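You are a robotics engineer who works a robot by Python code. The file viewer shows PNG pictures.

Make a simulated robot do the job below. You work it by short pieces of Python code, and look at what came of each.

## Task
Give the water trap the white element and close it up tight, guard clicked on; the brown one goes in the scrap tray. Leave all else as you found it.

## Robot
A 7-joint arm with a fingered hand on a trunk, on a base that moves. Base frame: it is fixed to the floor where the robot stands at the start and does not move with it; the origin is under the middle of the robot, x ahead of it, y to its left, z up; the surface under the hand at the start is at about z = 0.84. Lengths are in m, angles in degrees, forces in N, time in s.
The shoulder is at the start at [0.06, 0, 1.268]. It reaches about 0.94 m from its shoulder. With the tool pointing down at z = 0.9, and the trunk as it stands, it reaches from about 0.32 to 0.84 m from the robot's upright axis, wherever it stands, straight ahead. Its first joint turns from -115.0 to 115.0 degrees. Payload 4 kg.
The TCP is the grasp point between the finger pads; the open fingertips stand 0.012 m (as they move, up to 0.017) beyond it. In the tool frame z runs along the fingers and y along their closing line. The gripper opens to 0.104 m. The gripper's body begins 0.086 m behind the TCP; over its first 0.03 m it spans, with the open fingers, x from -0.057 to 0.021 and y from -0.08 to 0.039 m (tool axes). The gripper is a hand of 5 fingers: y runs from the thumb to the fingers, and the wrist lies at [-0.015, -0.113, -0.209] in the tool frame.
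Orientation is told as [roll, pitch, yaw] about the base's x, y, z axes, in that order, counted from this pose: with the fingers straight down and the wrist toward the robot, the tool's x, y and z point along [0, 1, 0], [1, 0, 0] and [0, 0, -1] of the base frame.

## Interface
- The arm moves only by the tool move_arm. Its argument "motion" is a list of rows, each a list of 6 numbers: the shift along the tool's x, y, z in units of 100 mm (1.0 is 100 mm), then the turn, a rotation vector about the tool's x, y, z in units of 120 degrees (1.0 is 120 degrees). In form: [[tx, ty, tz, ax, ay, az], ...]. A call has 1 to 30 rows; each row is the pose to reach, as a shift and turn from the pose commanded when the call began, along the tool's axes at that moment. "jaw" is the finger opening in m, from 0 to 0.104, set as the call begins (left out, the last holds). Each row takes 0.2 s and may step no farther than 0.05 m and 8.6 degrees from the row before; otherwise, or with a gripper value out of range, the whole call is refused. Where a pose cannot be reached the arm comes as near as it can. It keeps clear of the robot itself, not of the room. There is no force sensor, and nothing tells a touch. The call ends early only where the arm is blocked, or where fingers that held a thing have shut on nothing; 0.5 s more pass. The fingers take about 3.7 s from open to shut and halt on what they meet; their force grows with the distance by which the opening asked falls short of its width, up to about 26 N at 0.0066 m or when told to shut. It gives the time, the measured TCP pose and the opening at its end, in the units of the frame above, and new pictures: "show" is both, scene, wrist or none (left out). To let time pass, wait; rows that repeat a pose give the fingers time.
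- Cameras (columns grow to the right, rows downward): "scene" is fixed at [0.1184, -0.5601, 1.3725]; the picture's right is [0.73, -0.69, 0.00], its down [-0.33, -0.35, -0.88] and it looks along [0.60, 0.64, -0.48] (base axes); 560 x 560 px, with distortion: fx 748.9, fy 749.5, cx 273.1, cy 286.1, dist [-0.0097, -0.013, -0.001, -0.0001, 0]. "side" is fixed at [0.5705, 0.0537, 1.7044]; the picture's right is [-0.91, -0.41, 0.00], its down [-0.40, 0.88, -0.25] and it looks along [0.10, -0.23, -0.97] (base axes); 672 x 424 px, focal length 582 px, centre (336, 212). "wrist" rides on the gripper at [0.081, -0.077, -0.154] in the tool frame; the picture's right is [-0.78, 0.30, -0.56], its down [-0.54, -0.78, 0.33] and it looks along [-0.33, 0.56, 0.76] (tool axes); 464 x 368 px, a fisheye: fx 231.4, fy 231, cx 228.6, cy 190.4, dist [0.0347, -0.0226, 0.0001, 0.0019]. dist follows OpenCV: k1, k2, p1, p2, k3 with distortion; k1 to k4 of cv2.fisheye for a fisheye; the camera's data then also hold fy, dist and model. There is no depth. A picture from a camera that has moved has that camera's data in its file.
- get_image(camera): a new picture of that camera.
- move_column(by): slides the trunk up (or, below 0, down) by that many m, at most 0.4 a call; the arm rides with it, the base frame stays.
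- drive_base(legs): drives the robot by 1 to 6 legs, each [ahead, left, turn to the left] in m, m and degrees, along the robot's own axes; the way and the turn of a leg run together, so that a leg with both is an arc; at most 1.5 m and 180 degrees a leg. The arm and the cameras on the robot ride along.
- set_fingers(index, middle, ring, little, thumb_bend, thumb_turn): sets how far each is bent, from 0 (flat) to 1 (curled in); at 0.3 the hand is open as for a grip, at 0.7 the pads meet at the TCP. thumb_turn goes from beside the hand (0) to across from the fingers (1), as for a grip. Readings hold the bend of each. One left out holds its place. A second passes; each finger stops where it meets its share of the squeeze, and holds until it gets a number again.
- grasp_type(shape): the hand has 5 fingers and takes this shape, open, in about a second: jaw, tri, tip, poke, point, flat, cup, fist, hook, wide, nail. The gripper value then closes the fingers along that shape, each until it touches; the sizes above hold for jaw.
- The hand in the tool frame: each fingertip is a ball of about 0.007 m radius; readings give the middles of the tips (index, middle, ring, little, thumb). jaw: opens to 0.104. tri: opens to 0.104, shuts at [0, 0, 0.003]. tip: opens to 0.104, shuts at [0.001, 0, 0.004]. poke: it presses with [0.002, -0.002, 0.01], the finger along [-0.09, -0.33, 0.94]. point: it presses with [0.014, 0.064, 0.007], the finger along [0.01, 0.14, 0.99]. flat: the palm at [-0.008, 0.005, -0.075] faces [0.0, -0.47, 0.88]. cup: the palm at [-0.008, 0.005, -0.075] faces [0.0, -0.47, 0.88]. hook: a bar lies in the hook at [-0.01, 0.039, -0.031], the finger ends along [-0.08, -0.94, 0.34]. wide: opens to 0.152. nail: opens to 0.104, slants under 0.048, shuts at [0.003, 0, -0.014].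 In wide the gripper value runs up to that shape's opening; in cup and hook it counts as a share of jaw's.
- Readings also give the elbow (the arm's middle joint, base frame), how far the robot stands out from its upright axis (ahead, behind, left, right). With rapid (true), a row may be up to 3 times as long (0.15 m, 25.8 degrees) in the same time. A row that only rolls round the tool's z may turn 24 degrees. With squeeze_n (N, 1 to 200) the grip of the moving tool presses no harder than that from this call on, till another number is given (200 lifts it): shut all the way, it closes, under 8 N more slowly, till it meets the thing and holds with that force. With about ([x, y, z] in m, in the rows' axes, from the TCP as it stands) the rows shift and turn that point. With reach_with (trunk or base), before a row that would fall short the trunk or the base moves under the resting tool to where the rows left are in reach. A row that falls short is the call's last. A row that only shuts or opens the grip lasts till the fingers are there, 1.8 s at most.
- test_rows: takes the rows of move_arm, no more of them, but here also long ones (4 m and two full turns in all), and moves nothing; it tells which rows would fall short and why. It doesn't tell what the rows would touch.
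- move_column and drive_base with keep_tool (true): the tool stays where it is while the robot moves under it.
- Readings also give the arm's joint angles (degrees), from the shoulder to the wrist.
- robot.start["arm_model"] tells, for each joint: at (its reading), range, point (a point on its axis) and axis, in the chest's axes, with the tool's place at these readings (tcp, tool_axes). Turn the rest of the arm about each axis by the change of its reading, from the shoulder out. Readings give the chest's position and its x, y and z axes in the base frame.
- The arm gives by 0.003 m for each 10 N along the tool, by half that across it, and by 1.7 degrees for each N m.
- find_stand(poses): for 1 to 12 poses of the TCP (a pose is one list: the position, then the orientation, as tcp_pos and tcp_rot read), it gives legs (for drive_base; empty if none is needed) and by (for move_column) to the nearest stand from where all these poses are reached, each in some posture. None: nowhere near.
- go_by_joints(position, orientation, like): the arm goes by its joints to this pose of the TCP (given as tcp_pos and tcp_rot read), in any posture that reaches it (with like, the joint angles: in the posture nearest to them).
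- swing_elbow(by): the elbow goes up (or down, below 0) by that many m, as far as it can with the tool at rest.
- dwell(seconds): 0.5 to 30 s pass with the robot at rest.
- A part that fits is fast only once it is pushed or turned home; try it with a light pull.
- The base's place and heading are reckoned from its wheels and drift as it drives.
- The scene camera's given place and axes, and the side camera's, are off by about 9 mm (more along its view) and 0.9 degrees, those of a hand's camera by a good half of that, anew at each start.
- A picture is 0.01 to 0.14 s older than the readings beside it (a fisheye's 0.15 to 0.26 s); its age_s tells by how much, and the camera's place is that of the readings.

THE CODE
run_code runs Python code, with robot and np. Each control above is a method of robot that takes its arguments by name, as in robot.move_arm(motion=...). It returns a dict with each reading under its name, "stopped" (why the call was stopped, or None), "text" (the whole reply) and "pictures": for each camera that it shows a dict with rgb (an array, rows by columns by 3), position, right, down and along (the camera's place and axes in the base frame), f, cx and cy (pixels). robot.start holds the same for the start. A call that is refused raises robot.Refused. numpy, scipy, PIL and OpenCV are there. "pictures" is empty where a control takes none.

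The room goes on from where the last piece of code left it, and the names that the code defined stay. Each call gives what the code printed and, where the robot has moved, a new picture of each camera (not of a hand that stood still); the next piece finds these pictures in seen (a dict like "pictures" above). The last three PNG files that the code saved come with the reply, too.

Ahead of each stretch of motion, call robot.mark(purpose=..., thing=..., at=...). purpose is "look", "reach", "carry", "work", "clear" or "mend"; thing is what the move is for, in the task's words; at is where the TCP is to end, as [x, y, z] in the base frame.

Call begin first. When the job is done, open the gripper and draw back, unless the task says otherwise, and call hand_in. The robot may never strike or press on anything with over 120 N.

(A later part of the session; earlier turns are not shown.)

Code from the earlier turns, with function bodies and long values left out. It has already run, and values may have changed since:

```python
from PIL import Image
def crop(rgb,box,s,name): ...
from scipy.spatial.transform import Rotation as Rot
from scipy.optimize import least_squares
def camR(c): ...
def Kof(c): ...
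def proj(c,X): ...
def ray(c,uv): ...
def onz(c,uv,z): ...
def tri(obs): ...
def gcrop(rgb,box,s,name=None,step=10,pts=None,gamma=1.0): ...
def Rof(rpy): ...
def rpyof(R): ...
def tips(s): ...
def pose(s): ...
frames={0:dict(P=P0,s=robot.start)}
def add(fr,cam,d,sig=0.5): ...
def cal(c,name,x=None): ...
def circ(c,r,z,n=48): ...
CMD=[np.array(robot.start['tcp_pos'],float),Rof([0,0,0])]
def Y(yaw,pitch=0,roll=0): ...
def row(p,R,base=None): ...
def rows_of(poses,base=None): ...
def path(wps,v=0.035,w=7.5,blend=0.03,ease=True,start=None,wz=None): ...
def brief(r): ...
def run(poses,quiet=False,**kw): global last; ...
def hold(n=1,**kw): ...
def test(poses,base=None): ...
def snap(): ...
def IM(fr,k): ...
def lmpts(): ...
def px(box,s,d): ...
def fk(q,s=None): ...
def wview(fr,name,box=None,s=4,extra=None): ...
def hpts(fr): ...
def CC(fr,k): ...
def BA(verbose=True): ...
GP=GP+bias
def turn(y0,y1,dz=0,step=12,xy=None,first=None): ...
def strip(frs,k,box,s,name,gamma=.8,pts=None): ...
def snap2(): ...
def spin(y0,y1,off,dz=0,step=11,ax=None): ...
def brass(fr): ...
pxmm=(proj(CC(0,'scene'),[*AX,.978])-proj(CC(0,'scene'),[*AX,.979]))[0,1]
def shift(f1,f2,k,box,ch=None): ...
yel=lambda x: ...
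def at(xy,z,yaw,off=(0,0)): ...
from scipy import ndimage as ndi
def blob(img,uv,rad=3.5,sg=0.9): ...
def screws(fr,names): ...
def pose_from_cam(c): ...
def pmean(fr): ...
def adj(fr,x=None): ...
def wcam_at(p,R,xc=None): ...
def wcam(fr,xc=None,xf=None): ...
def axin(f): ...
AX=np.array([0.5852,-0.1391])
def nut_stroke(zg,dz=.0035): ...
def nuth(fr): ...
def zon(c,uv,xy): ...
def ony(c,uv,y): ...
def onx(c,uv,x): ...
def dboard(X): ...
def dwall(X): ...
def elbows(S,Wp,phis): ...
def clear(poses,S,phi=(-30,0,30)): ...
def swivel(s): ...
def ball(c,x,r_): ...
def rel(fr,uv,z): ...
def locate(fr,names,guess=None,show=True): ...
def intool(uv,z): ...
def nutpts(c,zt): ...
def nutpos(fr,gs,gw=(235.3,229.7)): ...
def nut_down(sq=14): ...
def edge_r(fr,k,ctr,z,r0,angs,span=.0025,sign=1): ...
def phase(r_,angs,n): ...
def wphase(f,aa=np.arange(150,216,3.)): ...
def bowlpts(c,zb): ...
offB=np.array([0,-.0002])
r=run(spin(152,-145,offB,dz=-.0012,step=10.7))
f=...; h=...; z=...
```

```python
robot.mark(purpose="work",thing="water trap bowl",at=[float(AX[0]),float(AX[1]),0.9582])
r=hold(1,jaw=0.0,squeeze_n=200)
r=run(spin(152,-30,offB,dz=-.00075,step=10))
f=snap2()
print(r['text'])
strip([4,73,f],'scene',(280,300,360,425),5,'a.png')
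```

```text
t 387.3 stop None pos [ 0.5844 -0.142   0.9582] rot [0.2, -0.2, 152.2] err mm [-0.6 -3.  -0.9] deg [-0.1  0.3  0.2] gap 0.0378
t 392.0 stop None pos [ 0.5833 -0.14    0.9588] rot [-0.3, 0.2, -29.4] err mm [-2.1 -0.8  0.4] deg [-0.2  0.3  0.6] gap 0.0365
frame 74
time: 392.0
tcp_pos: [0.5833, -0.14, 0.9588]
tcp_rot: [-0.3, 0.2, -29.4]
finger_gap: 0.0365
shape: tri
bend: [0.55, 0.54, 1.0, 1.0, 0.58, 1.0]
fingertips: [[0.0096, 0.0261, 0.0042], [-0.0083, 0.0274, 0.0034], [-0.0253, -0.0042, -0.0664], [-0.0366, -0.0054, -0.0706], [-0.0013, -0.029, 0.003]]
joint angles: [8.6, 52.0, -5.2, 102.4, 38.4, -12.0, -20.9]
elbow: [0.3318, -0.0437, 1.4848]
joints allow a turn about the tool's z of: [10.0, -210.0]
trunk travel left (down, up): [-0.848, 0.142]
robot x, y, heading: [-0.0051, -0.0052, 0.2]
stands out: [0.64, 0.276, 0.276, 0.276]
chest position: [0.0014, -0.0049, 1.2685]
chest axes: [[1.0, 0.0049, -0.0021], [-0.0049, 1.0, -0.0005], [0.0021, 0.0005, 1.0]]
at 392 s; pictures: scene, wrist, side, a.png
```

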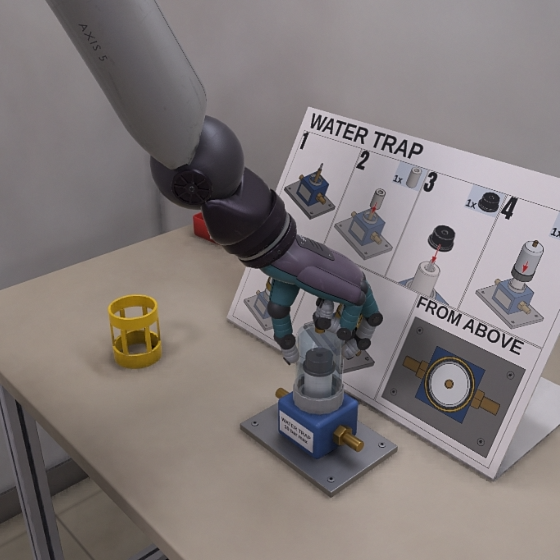

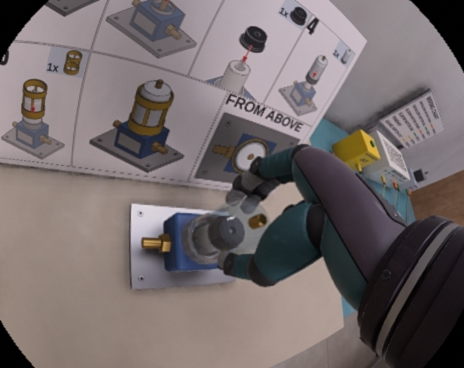

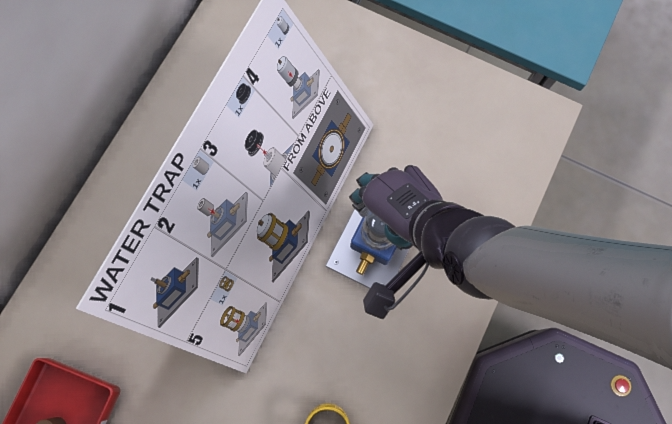

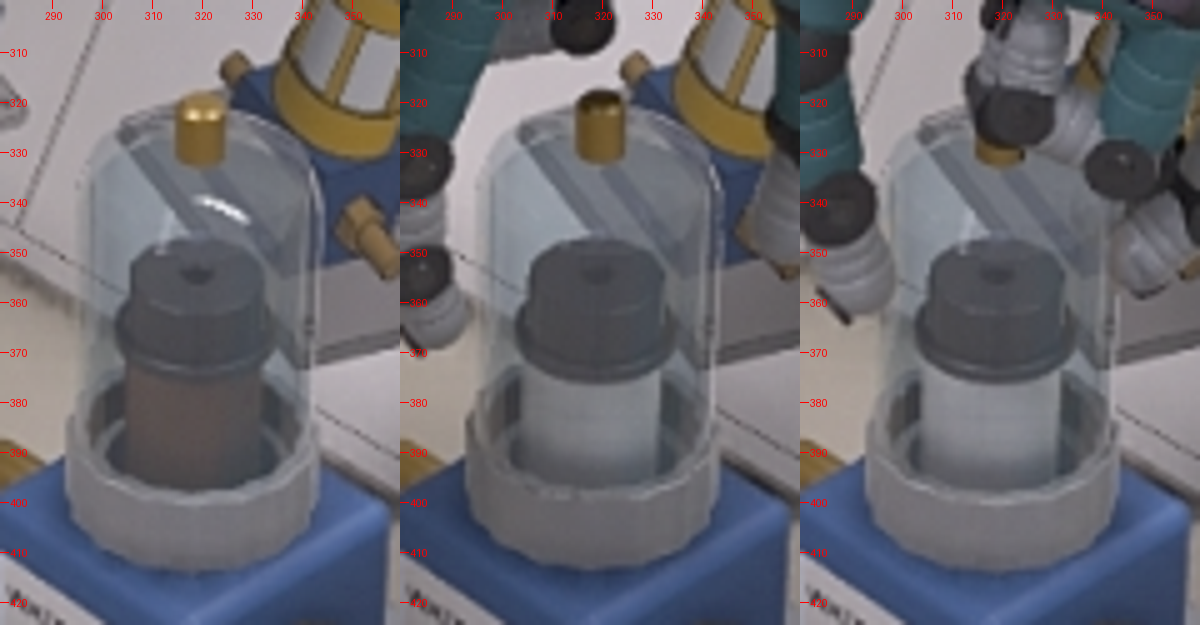

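```python
yaw=-30; log=[]
for k in range(6):
    r=run(spin(yaw,yaw-14,offB,dz=-.00004,step=7),quiet=True); yaw-=14
    f=snap2(); e=r['tcp_rot'][2]-yaw; ft=np.array(r['fingertips'])
    print(yaw,'err',round(e,2),'gap',r['finger_gap'],'tips',np.round(ft[[0,1,4]]*1e3,1).tolist(),r['tcp_pos'])
    log.append(f)
    if e>=0.95 or abs(ft[4,0]+.0013)>.004: break
strip([4,74]+log[-2:],'scene',(280,300,360,425),4,'a.png')
```

```text
frame 75
-44 err 1.1 gap 0.0355 tips [[9.6, 26.1, 4.2], [-8.3, 27.4, 3.4], [-1.3, -29.0, 3.0]] [0.5838, -0.1401, 0.9588]
at 393 s; pictures: scene, wrist, side, a.png
```

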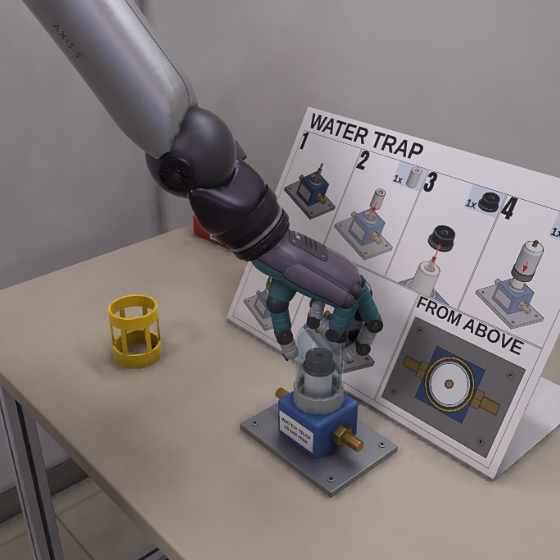

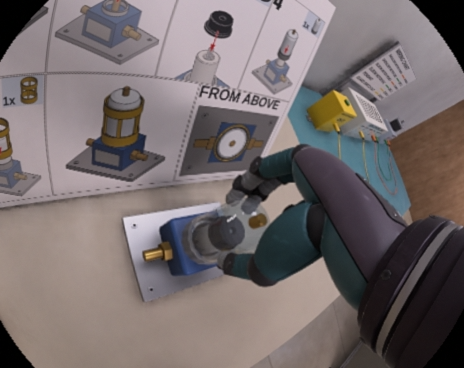

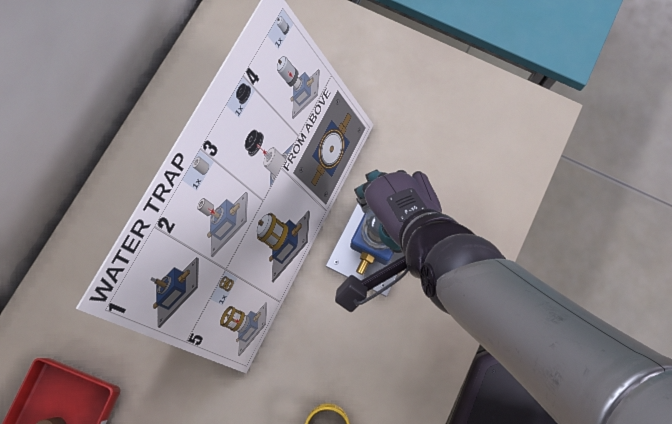

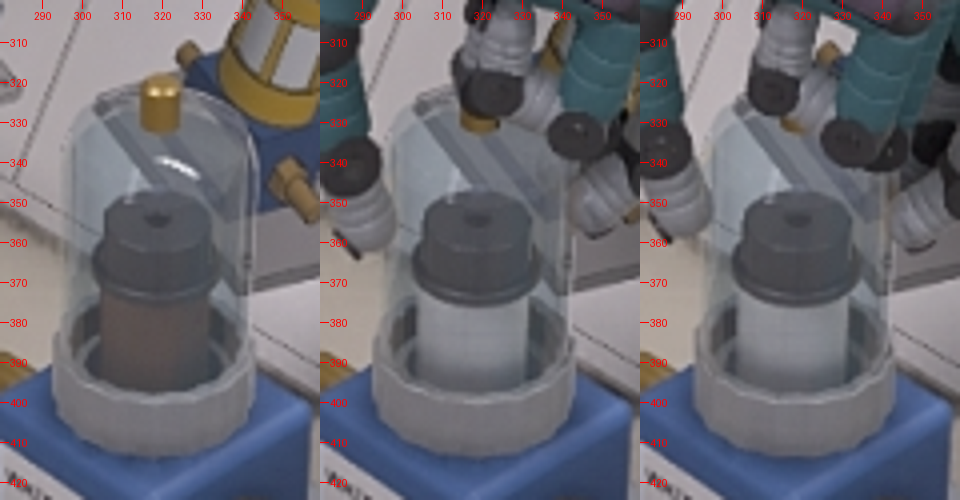

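```python
def big(frs,box,s,name,k='scene',lo=40,hi=170):
    ims=[]
    for f in frs:
        a=IM(f,k).astype(float); a=np.clip((a-lo)/(hi-lo),0,1)*255
        ims.append(gcrop(a.astype(np.uint8),box,s))
    o=Image.new('RGB',(ims[0].width,sum(i.height for i in ims))); y=0
    for i in ims: o.paste(i,(0,y)); y+=i.height
    o.save(name)
big([4,74,75],(288,385,348,418),12,'a.png')
angs=np.arange(-200,-70,2.)
for f in [4,5,69,70,71,72,73,74,75]:
    out=[]
    for z0 in [0.897]:
        dz={69:3.25,70:2.0,71:2.0,72:.8,73:.8}.get(f,0)*1e-3
        r_,con=edge_r(f,'scene',AX,z0+dz,0.0255,angs,sign=-1)
        out.append([round(r_.mean()*1e3,2)]+[phase(r_,angs,n) for n in (12,14,16,18,20)])
    print(f,out)
for f in range(5,14):
    s=frames[f]['s']; print(f,s['time'],s['tcp_rot'],s['finger_gap'],s['fingertips'][4])
```

```text
4 [[np.float64(26.74), (np.float64(17.4), np.float64(0.091), np.float64(0.324)), (np.float64(1.8), np.float64(0.166), np.float64(0.309)), (np.float64(0.8), np.float64(0.06), np.float64(0.328)), (np.float64(4.7), np.float64(0.083), np.float64(0.325)), (np.float64(15.0), np.float64(0.133), np.float64(0.317))]]
5 [[np.float64(26.76), (np.float64(18.6), np.float64(0.142), np.float64(0.32)), (np.float64(1.6), np.float64(0.221), np.float64(0.298)), (np.float64(3.5), np.float64(0.038), np.float64(0.334)), (np.float64(2.5), np.float64(0.047), np.float64(0.334)), (np.float64(16.9), np.float64(0.148), np.float64(0.318))]]
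69 [[np.float64(27.14), (np.float64(5.8), np.float64(0.125), np.float64(0.188)), (np.float64(13.4), np.float64(0.093), np.float64(0.196)), (np.float64(5.4), np.float64(0.186), np.float64(0.159)), (np.float64(9.8), np.float64(0.164), np.float64(0.171)), (np.float64(4.4), np.float64(0.073), np.float64(0.2))]]
70 [[np.float64(27.02), (np.float64(5.5), np.float64(0.079), np.float64(0.232)), (np.float64(9.6), np.float64(0.054), np.float64(0.235)), (np.float64(1.0), np.float64(0.248), np.float64(0.164)), (np.float64(5.7), np.float64(0.22), np.float64(0.182)), (np.float64(0.8), np.float64(0.08), np.float64(0.232))]]
71 [[np.float64(27.05), (np.float64(5.9), np.float64(0.058), np.float64(0.212)), (np.float64(12.1), np.float64(0.031), np.float64(0.215)), (np.float64(0.7), np.float64(0.25), np.float64(0.127)), (np.float64(5.8), np.float64(0.193), np.float64(0.169)), (np.float64(0.0), np.float64(0.099), np.float64(0.204))]]
72 [[np.float64(26.99), (np.float64(16.3), np.float64(0.025), np.float64(0.224)), (np.float64(1.2), np.float64(0.053), np.float64(0.222)), (np.float64(20.4), np.float64(0.215), np.float64(0.168)), (np.float64(2.9), np.float64(0.197), np.float64(0.178)), (np.float64(15.3), np.float64(0.06), np.float64(0.221))]]
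73 [[np.float64(27.02), (np.float64(16.8), np.float64(0.046), np.float64(0.223)), (np.float64(0.3), np.float64(0.045), np.float64(0.223)), (np.float64(19.9), np.float64(0.23), np.float64(0.159)), (np.float64(2.3), np.float64(0.201), np.float64(0.176)), (np.float64(15.8), np.float64(0.07), np.float64(0.22))]]
74 [[np.float64(26.87), (np.float64(0.3), np.float64(0.046), np.float64(0.192)), (np.float64(9.3), np.float64(0.074), np.float64(0.187)), (np.float64(0.4), np.float64(0.164), np.float64(0.157)), (np.float64(5.6), np.float64(0.135), np.float64(0.17)), (np.float64(1.3), np.float64(0.08), np.float64(0.186))]]
75 [[np.float64(26.83), (np.float64(17.2), np.float64(0.118), np.float64(0.236)), (np.float64(19.7), np.float64(0.064), np.float64(0.246)), (np.float64(11.8), np.float64(0.256), np.float64(0.175)), (np.float64(14.7), np.float64(0.172), np.float64(0.219)), (np.float64(8.4), np.float64(0.128), np.float64(0.233))]]
5 20.0 [-0.1, 0.0, -135.0] 0.0785 [0.0005, -0.0471, 0.0033]
6 23.3 [-0.2, 0.0, -134.8] 0.0376 [0.0, -0.0284, 0.0027]
7 26.9 [-0.2, 0.3, 0.1] 0.0359 [0.0004, -0.029, 0.0034]
8 30.7 [-0.1, -0.1, 149.9] 0.0358 [-0.0006, -0.0292, 0.0036]
9 31.4 [-0.1, -0.2, 149.9] 0.0354 [-0.0006, -0.0292, 0.0036]
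10 43.8 [0.0, 0.1, 0.0] 0.0372 [-0.0006, -0.0287, 0.0027]
11 47.4 [0.1, 0.1, 150.0] 0.037 [0.0009, -0.0277, 0.0024]
12 59.8 [-0.1, 0.2, -0.1] 0.0364 [0.0008, -0.029, 0.003]
13 63.3 [0.1, -0.1, 149.8] 0.0364 [-0.0004, -0.029, 0.0027]
at 393 s; pictures: a.png
```

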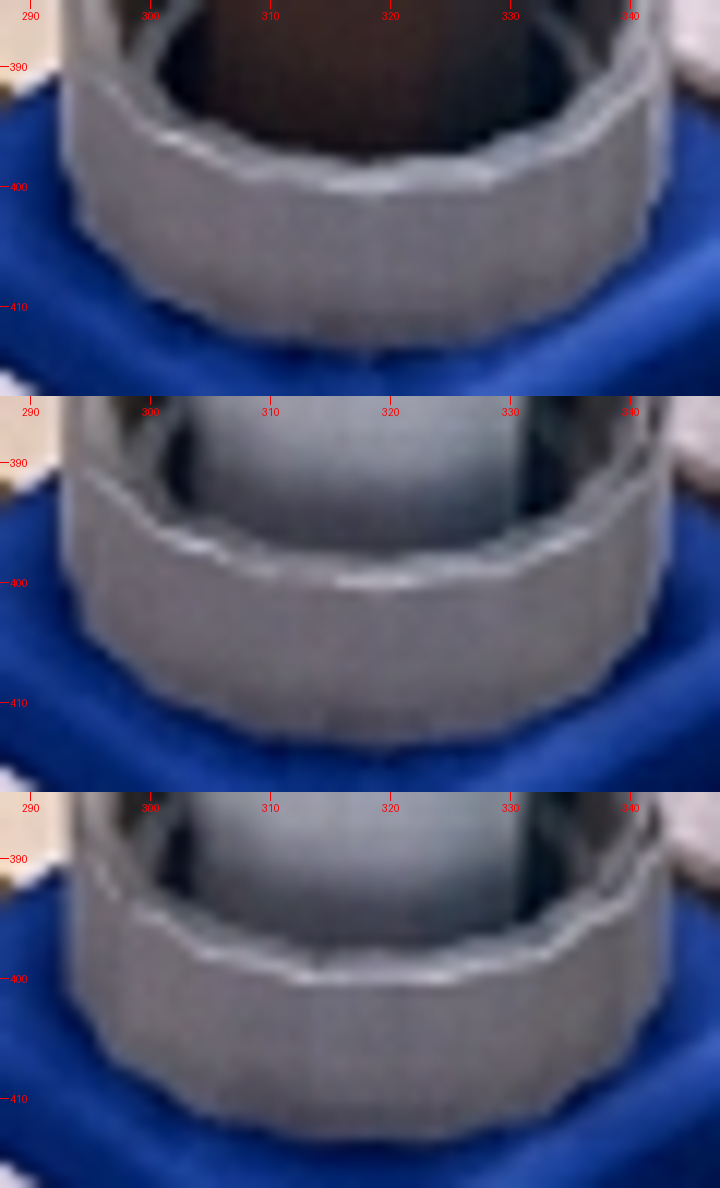

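```python
r=run(spin(yaw,yaw-13,offB,dz=-.00003,step=5),quiet=True); yaw-=13
f=snap2(); e=r['tcp_rot'][2]-yaw; ft=np.array(r['fingertips'])
print(yaw,'err',round(e,2),'gap',r['finger_gap'],'tips',np.round(ft[[0,1,4]]*1e3,1).tolist(),r['tcp_pos'],r['tcp_rot'])
for g in [74,75,f]:
    r_,con=edge_r(g,'scene',AX,0.897,0.0265,angs,sign=-1); print(g,phase(r_,angs,16))
big([4,75,f],(288,385,348,418),12,'a.png')
print(shift(4,f,'scene',(240,415,400,500)))
```

```text
frame 76
-57 err 2.0 gap 0.0352 tips [[10.7, 25.7, 3.0], [-7.7, 29.4, 4.2], [-4.8, -28.4, 3.7]] [0.5866, -0.139, 0.9579] [0.0, 0.0, -55.0]
74 (np.float64(0.4), np.float64(0.231), np.float64(0.158))
75 (np.float64(11.3), np.float64(0.368), np.float64(0.178))
76 (np.float64(10.2), np.float64(0.302), np.float64(0.203))
(array([0.01, 0.1 ]), 0.976)
at 394 s; pictures: scene, wrist, side, a.png
```

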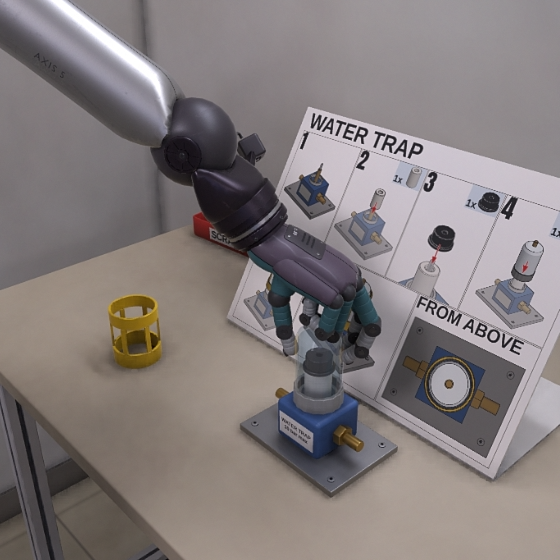

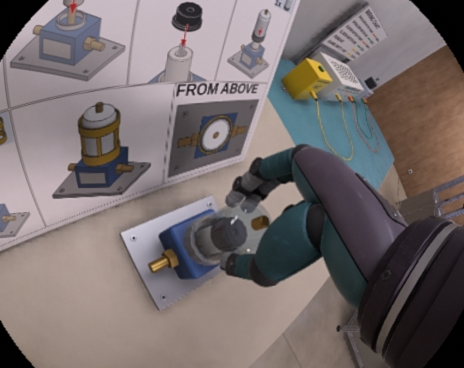

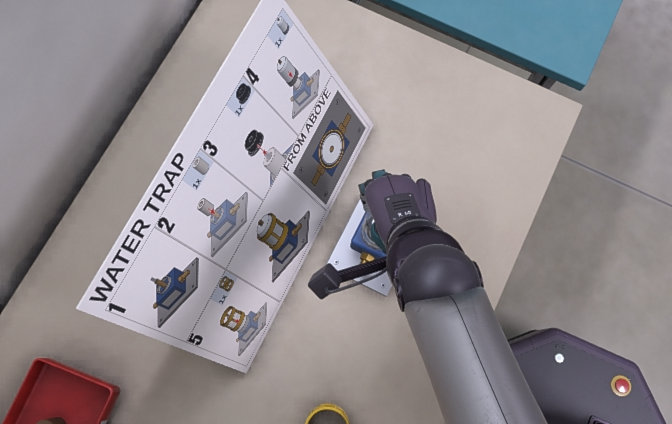

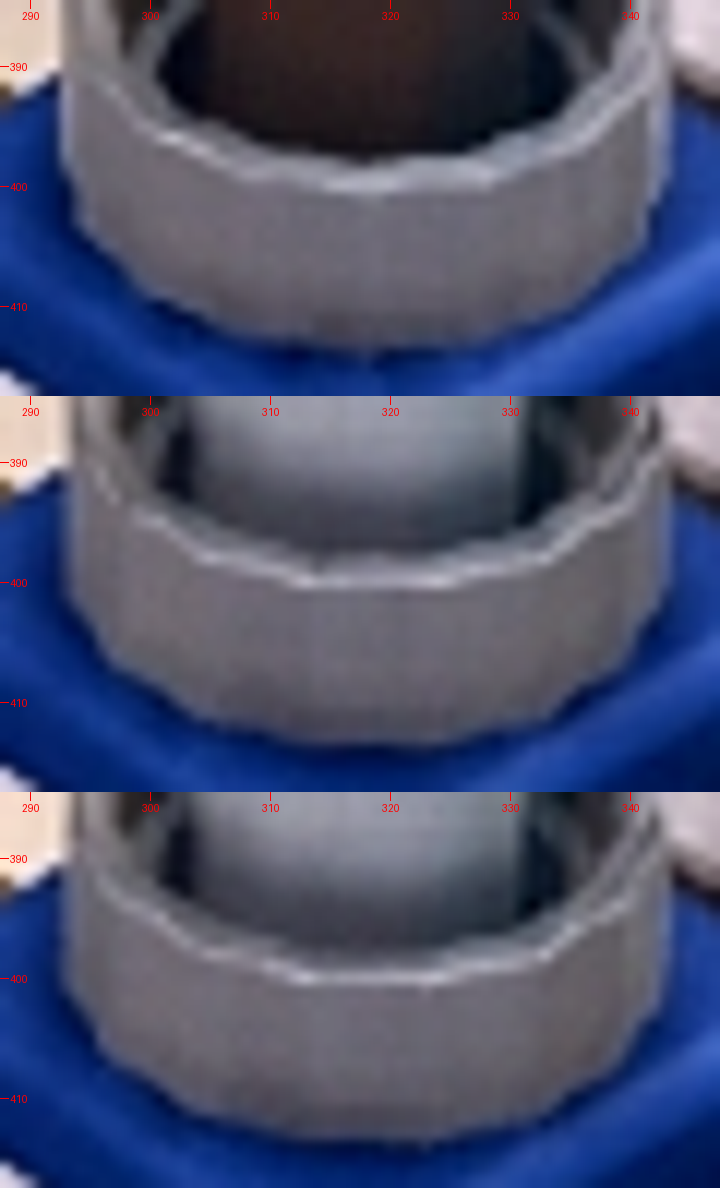

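```python
print('guard moved?',shift(5,76,'scene',(100,285,175,380),yel))
z=CMD[0][2]
robot.mark(purpose="clear",thing="water trap bowl",at=[float(AX[0]),float(AX[1]),1.03])
run([(CMD[0],CMD[1])]*4,jaw=0.082)
robot.mark(purpose="reach",thing="guard",at=[float(GP[0]),float(GP[1]),0.9085])
P=path([at(AX,1.04,yaw+5,offB),(np.r_[GP[:2],1.02],Y(0)),(np.r_[GP[:2],0.935],Y(0))],v=.035,w=7.5,blend=[.025,.05])
run(P)
f=snap2()
strip([4,f],'scene',(80,230,200,380),4,'a.png')
strip([4,f],'wrist',(130,140,310,310),3,'b.png')
```

```text
guard moved? (array([ 0.11, -0.04]), 0.998)
t 396.9 stop None pos [ 0.5846 -0.1423  0.9592] rot [-0.2, 0.1, -56.7] err mm [-0.7 -3.   0.9] deg [-0.   0.2  0.3] gap 0.0826
t 400.3 stop None pos [0.5367 0.1254 0.9336] rot [-0.3, 0.2, 0.2] err mm [-3.6 -3.8 -1.4] deg [-0.3  0.2  0.2] gap 0.0825
frame 77
at 400 s; pictures: scene, wrist, side, a.png, b.png
```

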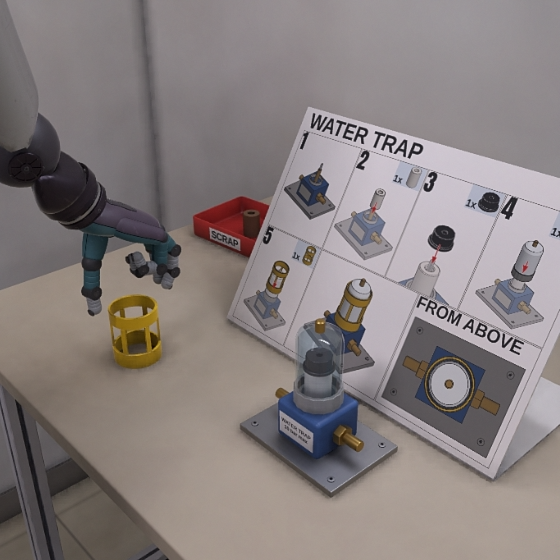

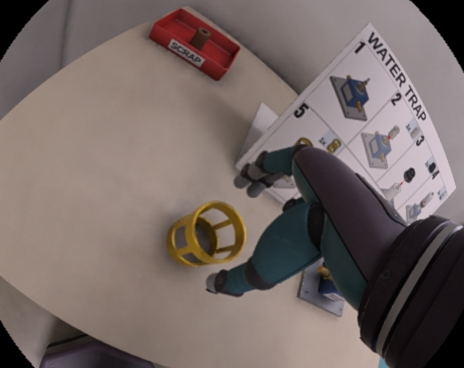

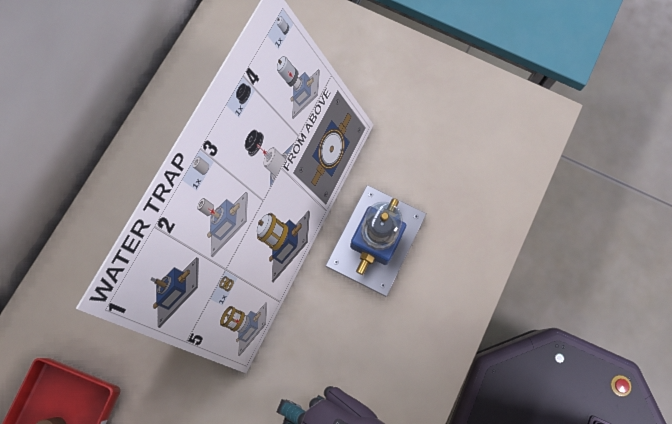

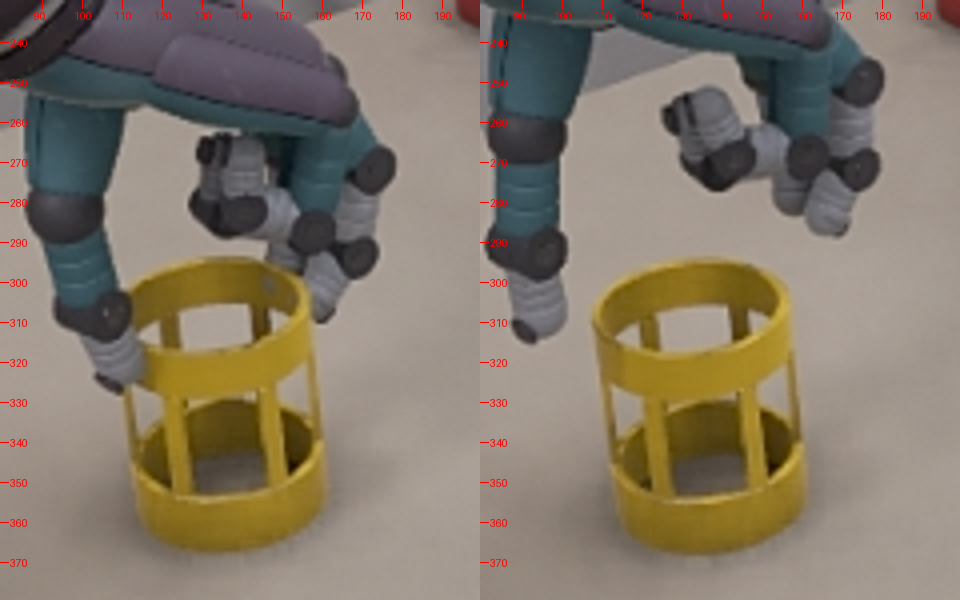

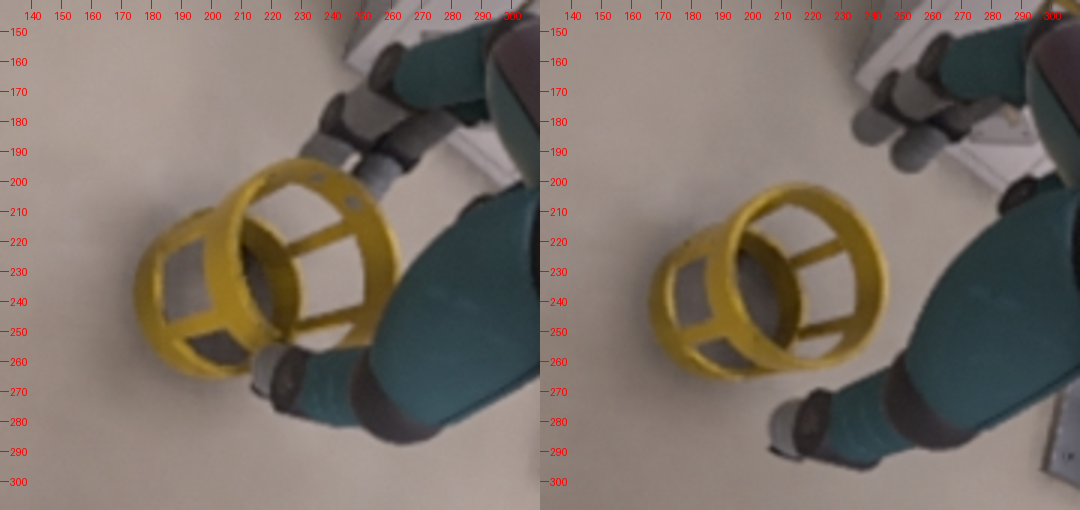

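```python
from scipy.spatial import ConvexHull
def gpts(x,n=72,r=.0295,H=.072):
    # x: top centre xyz, tilt rotvec xy
    R=Rot.from_rotvec([x[3],x[4],0]).as_matrix()
    L=np.r_[circ((0,0),r,0,n),circ((0,0),r,-H,n)]
    return L@R.T+x[:3]
def gfit(fr,cams,x0,sig=(.01,.01,.003,.05,.05),it=4,r=.0295,show=None):
    x0=np.array(x0,float); x=x0.copy()
    for _ in range(it):
        obs=[]
        for k in cams:
            c=CC(fr,k); a=IM(fr,k).astype(float); g=((a[...,0]+a[...,1])/2-a[...,2])/(a.mean(2)+25)
            uv=proj(c,gpts(x,r=r)); hv=ConvexHull(uv).vertices; ctr=uv.mean(0); n=72
            for i in hv:
                b=(i//n)*n; t=uv[b+(i-b+1)%n]-uv[b+(i-b-1)%n]; nn=np.array([t[1],-t[0]]); nn/=np.linalg.norm(nn)+1e-12
                if nn@(uv[i]-ctr)<0: nn=-nn
                s=np.linspace(-3.5,3.5,29); q=uv[i]+s[:,None]*nn
                v=ndi.map_coordinates(g,[q[:,1],q[:,0]],order=1)
                if v[:12].max()-v[-1]<.3: continue
                d=np.clip(-np.diff(v),0,None)**2; so=(d*(s[1:]+s[:-1])/2).sum()/d.sum()
                obs.append((k,i,uv[i]+so*nn,nn))
        def res(x):
            P=gpts(x,r=r); U={k:proj(CC(fr,k),P) for k in cams}
            return np.r_[[(U[k][i]-o)@nn/.4 for k,i,o,nn in obs],(x-x0)/np.array(sig)]
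        s=least_squares(res,x,x_scale=[.001]*3+[.01]*2,loss='soft_l1'); x=s.x
    p,R,_,_=adj(fr)
    bot=x[:3]+Rot.from_rotvec([x[3],x[4],0]).apply([0,0,-.072])
    print(fr,cams,'top',np.round(x[:3],4),'bottom',np.round(bot,4),'tilt',np.round(np.degrees(x[3:]),1),'| in tool top',np.round(1e3*R.T@(x[:3]-p),1),'bot',np.round(1e3*R.T@(bot-p),1),'n',len(obs),'rms',round(.4*np.std(s.fun[:-5]),2))
    return x,bot
up=(.01,.01,.0003,.001,.001)
for fr in [4,77]:
    for cams in (['wrist'],['scene']):
        gfit(fr,cams,[.541,.129,.9125,0,0],up)
for fr in [0,1,2]:
    for cams in (['wrist'],['scene']):
        try: gfit(fr,cams,[*AX,.968,0,0],up)
        except Exception as e: print(fr,cams,e)
for fr in [2,3,4,77]: print(fr,adj(fr)[0],frames[fr]['s']['tcp_pos'],frames[fr]['s']['fingertips'])
```

```text
4 ['wrist'] top [0.544  0.1302 0.9082] bottom [0.5438 0.1297 0.8362] tilt [-0.4  0.1] | in tool top [-0.2  3.4  0.6] bot [-0.6  3.4 72.6] n 74 rms 0.59
4 ['scene'] top [0.547  0.1378 0.9064] bottom [0.5469 0.1378 0.8344] tilt [0. 0.] | in tool top [7.3 6.4 2.4] bot [ 7.5  6.5 74.4] n 74 rms 0.66
77 ['wrist'] top [0.5404 0.1261 0.906 ] bottom [0.5404 0.1261 0.834 ] tilt [-0. -0.] | in tool top [-0.4  3.5 27.4] bot [-0.2  3.9 99.4] n 74 rms 0.26
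77 ['scene'] top [0.547  0.1389 0.9051] bottom [0.547  0.1389 0.8331] tilt [-0. -0.] | in tool top [12.4 10.3 28.3] bot [ 12.7  10.5 100.3] n 74 rms 0.15
0 ['wrist'] top [ 0.5849 -0.1388  0.9684] bottom [ 0.5849 -0.1388  0.8964] tilt [-0.  0.] | in tool top [-52.8 113.1 129.1] bot [-52.7 113.1 201.1] n 63 rms 0.26
0 ['scene'] top [ 0.5843 -0.1399  0.9682] bottom [ 0.5843 -0.1399  0.8962] tilt [0. 0.] | in tool top [-53.9 112.5 129.3] bot [-53.8 112.6 201.3] n 60 rms 0.38
1 ['wrist'] top [ 0.5848 -0.1386  0.9679] bottom [ 0.5848 -0.1387  0.8959] tilt [-0.  0.] | in tool top [ 0.2  0.3 46.8] bot [  0.2   0.4 118.8] n 63 rms 0.39
1 ['scene'] top [ 0.5844 -0.1399  0.968 ] bottom [ 0.5844 -0.1399  0.896 ] tilt [0. 0.] | in tool top [-1.1 -0.1 46.6] bot [ -1.    0.1 118.6] n 57 rms 0.35
2 ['wrist'] top [ 0.585  -0.1386  0.9673] bottom [ 0.585  -0.1387  0.8953] tilt [-0.1  0. ] | in tool top [ 1.1  1.5 -3.2] bot [ 0.9  1.6 68.8] n 48 rms 0.51
2 ['scene'] top [ 0.5842 -0.1397  0.968 ] bottom [ 0.5842 -0.1397  0.896 ] tilt [-0. -0.] | in tool top [ 0.   0.7 -3.9] bot [ 0.   0.9 68.1] n 46 rms 0.3
2 [ 0.5836 -0.1397  0.9641] [0.5835, -0.1403, 0.9643] [[0.0093, 0.033, 0.004], [-0.0098, 0.0327, 0.0046], [-0.0242, -0.0073, -0.0636], [-0.0351, -0.0083, -0.0687], [-0.0007, -0.0328, 0.0027]]
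3 [ 0.5827 -0.1397  0.9897] [0.5826, -0.1401, 0.9897] [[0.009, 0.034, 0.0041], [-0.0098, 0.0327, 0.0046], [-0.025, -0.0035, -0.066], [-0.037, -0.0044, -0.0702], [-0.0002, -0.0315, 0.0025]]
4 [0.5406 0.1304 0.9088] [0.5406, 0.1298, 0.9088] [[0.009, 0.034, 0.0041], [-0.0098, 0.0327, 0.0046], [-0.025, -0.0035, -0.066], [-0.037, -0.0044, -0.0702], [-0.0011, -0.0322, 0.0026]]
77 [0.5369 0.1266 0.9335] [0.5367, 0.1254, 0.9336] [[0.0078, 0.0485, 0.0046], [-0.008, 0.0482, 0.004], [-0.025, -0.0066, -0.0554], [-0.0358, -0.0081, -0.0625], [-0.0005, -0.0493, 0.0033]]
at 400 s; pictures: none, as the robot has not moved
```

```python
run(path([(np.r_[GP[:2],0.9088],Y(0))],v=.011),jaw=0.074)
r=hold(1,jaw=0.0,squeeze_n=200)
f=snap2()
print(r['fingertips'])
gfit(f,['wrist'],[.541,.129,.9125,0,0],up)
strip([4,f],'scene',(80,230,200,380),4,'a.png')
strip([4,f],'wrist',(130,140,310,310),3,'b.png')
```

```text
t 401.4 stop None pos [0.5368 0.1261 0.9069] rot [-0.3, 0.3, 0.2] err mm [-3.5 -3.1 -1.9] deg [-0.3  0.3  0.2] gap 0.0729
t 403.3 stop None pos [0.5367 0.1262 0.907 ] rot [-0.3, 0.2, 0.2] err mm [-3.6 -3.  -1.8] deg [-0.3  0.2  0.2] gap 0.0463
frame 78
[[0.0088, 0.0331, 0.0039], [-0.0087, 0.0322, 0.0044], [-0.0244, -0.007, -0.0624], [-0.0351, -0.0067, -0.0687], [-0.0003, -0.0317, 0.0035]]
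78 ['wrist'] top [0.54   0.1282 0.9082] bottom [0.5398 0.1279 0.8362] tilt [-0.3  0.2] | in tool top [ 1.1  3.5 -1. ] bot [ 1.   3.6 71. ] n 74 rms 0.6
at 403 s; pictures: scene, wrist, side, a.png, b.png
```

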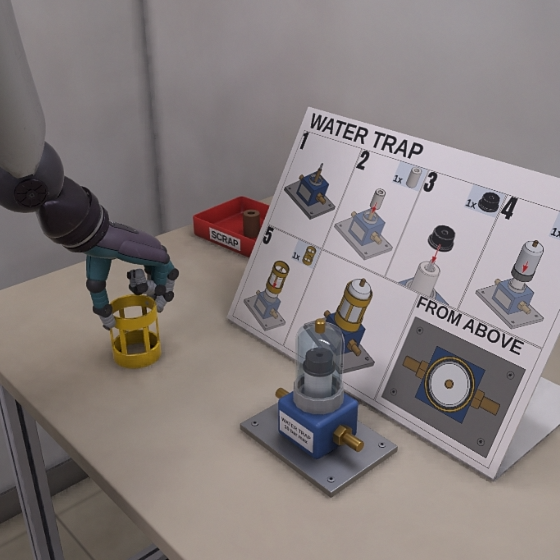

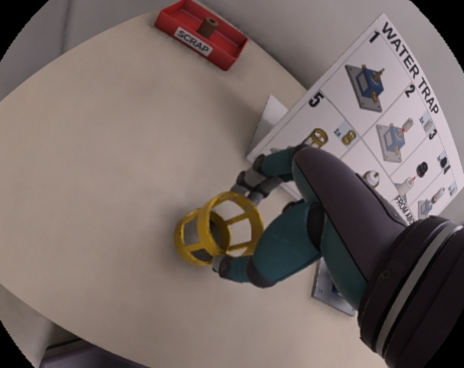

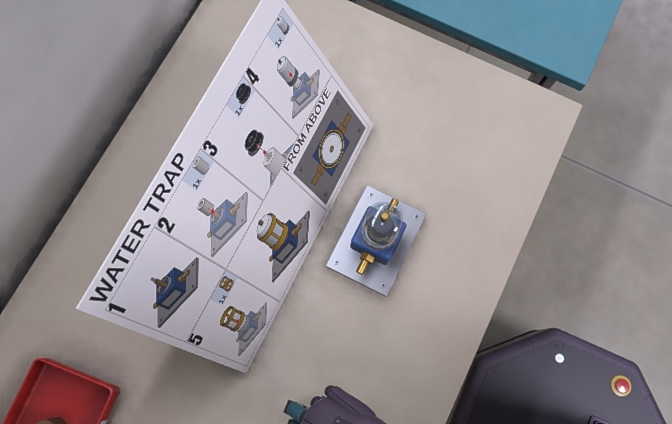

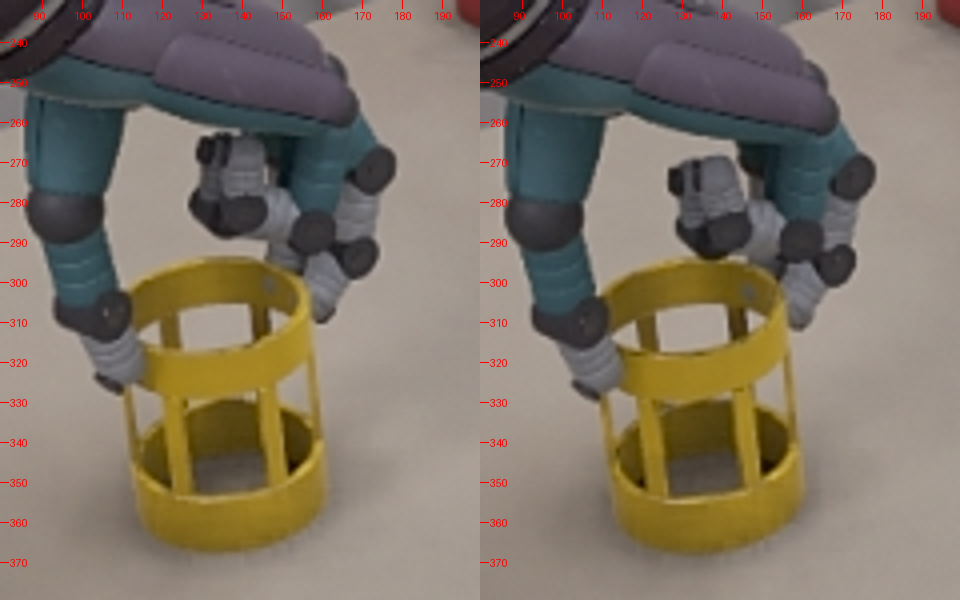

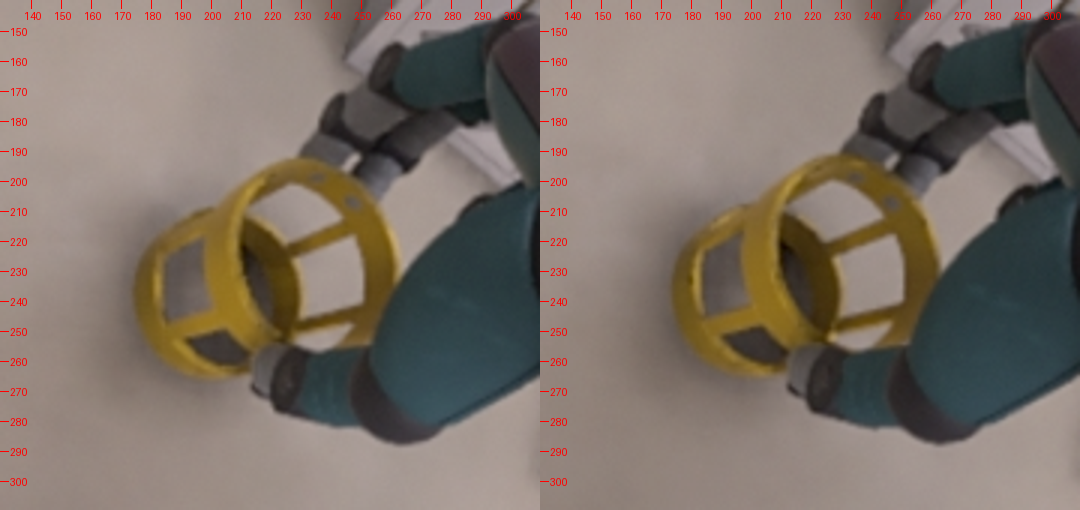

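```python
offG=(0.001,0.0015)
pa=at(AX,1.056,0,offG)
robot.mark(purpose="carry",thing="guard",at=[float(pa[0][0]),float(pa[0][1]),0.975])
run(path([(np.r_[GP[0],GP[1]-.005,1.04],Y(0)),(np.r_[pa[0][:2],1.115],Y(0)),pa],v=.03,blend=[.07,.035]))
f=snap2()
locate(f,'BCD',CMD[0])
p=adj(f)[0]
x0=[*AX,p[2]+.005,0,0]
for cams in (['wrist'],['scene'],['wrist','scene']): gfit(f,cams,x0)
zt=p[2]+.005
pts=np.r_[circ(AX,.0295,zt),circ(AX,.0295,zt-.072)]
strip([f],'scene',(270,210,370,425),4,'a.png',pts=pts)
strip([f],'wrist',(130,140,310,310),5,'b.png',pts=pts)
```

```text
t 407.5 stop None pos [ 0.5816 -0.1445  1.0547] rot [-0.2, 0.2, 0.2] err mm [-2.1 -4.4 -1.3] deg [-0.2  0.2  0.2] gap 0.0451
frame 79
frame 79 true [ 0.5837 -0.1416  1.0547] [-0.13  0.22  0.18] vs reading mm [2.  1.8 0. ] vs CMD mm [ 0.  -1.5 -1.3] res px [ 0.1  0.  -0.1 -0.2 -0.1  0.2]
79 ['wrist'] top [ 0.5883 -0.1402  1.0555] bottom [ 0.586  -0.139   0.9835] tilt [0.9 1.8] | in tool top [ 1.4  4.5 -0.8] bot [ 2.8  2.6 71.2] n 71 rms 0.48
79 ['scene'] top [ 0.5895 -0.1355  1.057 ] bottom [ 0.5888 -0.1355  0.985 ] tilt [-0.   0.6] | in tool top [ 6.1  5.8 -2.3] bot [ 6.3  5.4 69.7] n 61 rms 0.27
79 ['wrist', 'scene'] top [ 0.5851 -0.137   1.0592] bottom [ 0.5858 -0.1384  0.9872] tilt [-1.1 -0.5] | in tool top [ 4.6  1.4 -4.5] bot [ 3.4  2.3 67.5] n 129 rms 0.59
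at 408 s; pictures: scene, wrist, side, a.png, b.png
```

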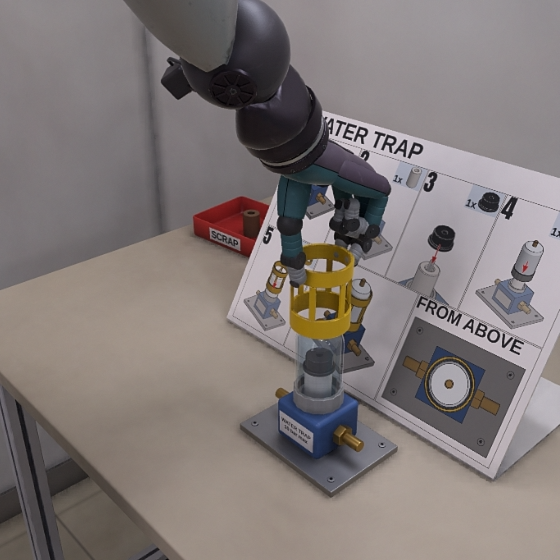

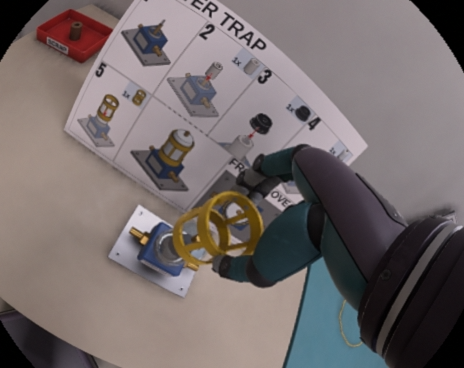

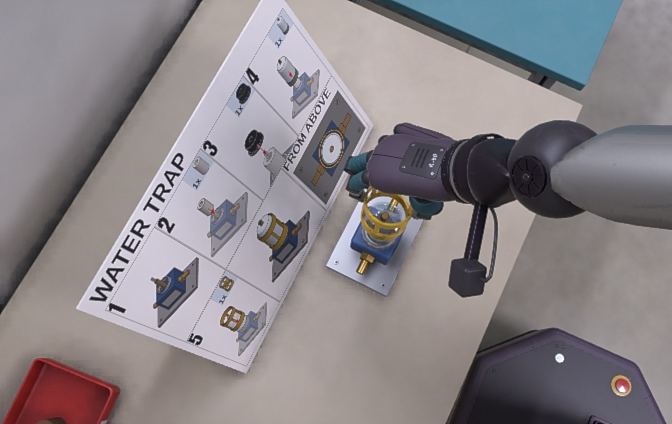

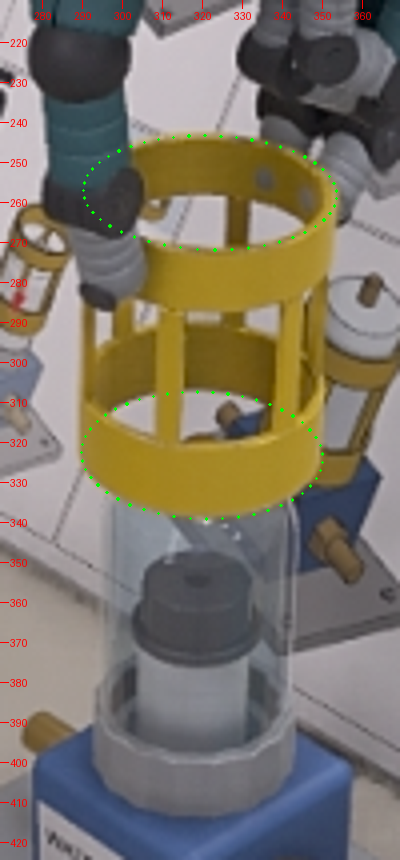

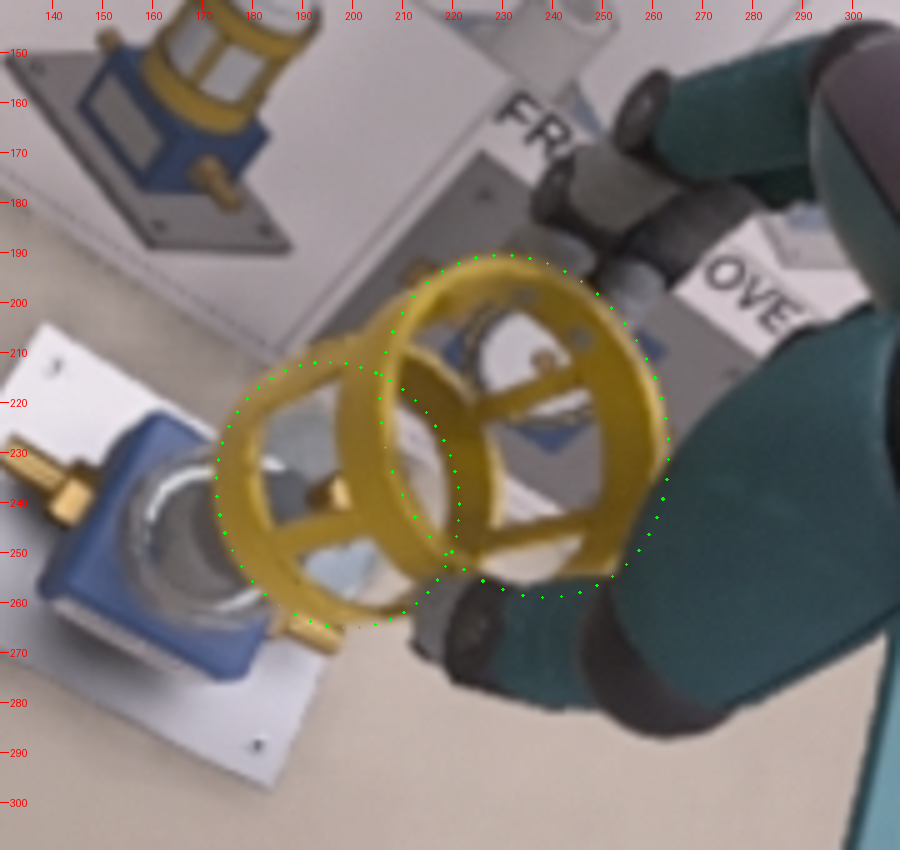

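```python
xy=CMD[0][:2]+np.array([-.0005,-.0003])
run(path([(np.r_[xy,0.985],Y(0))],v=.014))
f=snap2()
locate(f,'BCD',CMD[0])
p=adj(f)[0]
x0=[*AX,p[2]+.005,0,0]
for cams in (['wrist'],['scene'],['wrist','scene']): gfit(f,cams,x0)
gfit(2,['wrist','scene'],[*AX,.968,0,0]); gfit(3,['wrist','scene'],[*AX,.993,0,0])
zt=p[2]+.005
pts=np.r_[circ(AX,.0295,zt),circ(AX,.0295,zt-.072)]
strip([3,f],'scene',(270,270,370,435),5,'a.png',pts=pts)
strip([f],'wrist',(130,140,310,310),5,'b.png',pts=pts)
```

```text
t 409.4 stop None pos [ 0.5818 -0.1425  0.985 ] rot [-0.2, 0.2, 0.2] err mm [-1.4 -2.1  0. ] deg [-0.2  0.2  0.2] gap 0.0451
frame 80
frame 80 true [ 0.5834 -0.141   0.9852] [-0.13  0.31 -0.  ] vs reading mm [1.8 0.8 0.2] vs CMD mm [ 0.2 -0.6  0.2] res px [ 0.1  0.2 -0.1 -0.   0.  -0.1]
80 ['wrist'] top [ 0.5879 -0.1395  0.9861] bottom [ 0.585  -0.1377  0.9142] tilt [1.5 2.3] | in tool top [ 1.5  4.6 -1. ] bot [ 3.5  2.  70.9] n 74 rms 0.5
80 ['scene'] top [ 0.5879 -0.1364  0.9853] bottom [ 0.5887 -0.1335  0.9134] tilt [ 2.3 -0.7] | in tool top [ 4.6  4.5 -0.2] bot [ 7.7  5.8 71.7] n 65 rms 0.21
80 ['wrist', 'scene'] top [ 0.5858 -0.1376  0.9881] bottom [ 0.5848 -0.1373  0.9161] tilt [0.3 0.8] | in tool top [ 3.4  2.4 -3. ] bot [ 3.9  1.8 69. ] n 139 rms 0.44
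2 ['wrist', 'scene'] top [ 0.5854 -0.1382  0.967 ] bottom [ 0.5848 -0.1393  0.895 ] tilt [-0.9  0.5] | in tool top [ 1.5  1.9 -2.9] bot [ 0.4  1.4 69.1] n 98 rms 0.41
3 ['wrist', 'scene'] top [ 0.5855 -0.138   0.9911] bottom [ 0.5844 -0.1395  0.9192] tilt [-1.2  0.9] | in tool top [ 1.8  2.9 -1.5] bot [ 0.4  1.9 70.5] n 139 rms 0.59
at 409 s; pictures: scene, wrist, side, a.png, b.png
```

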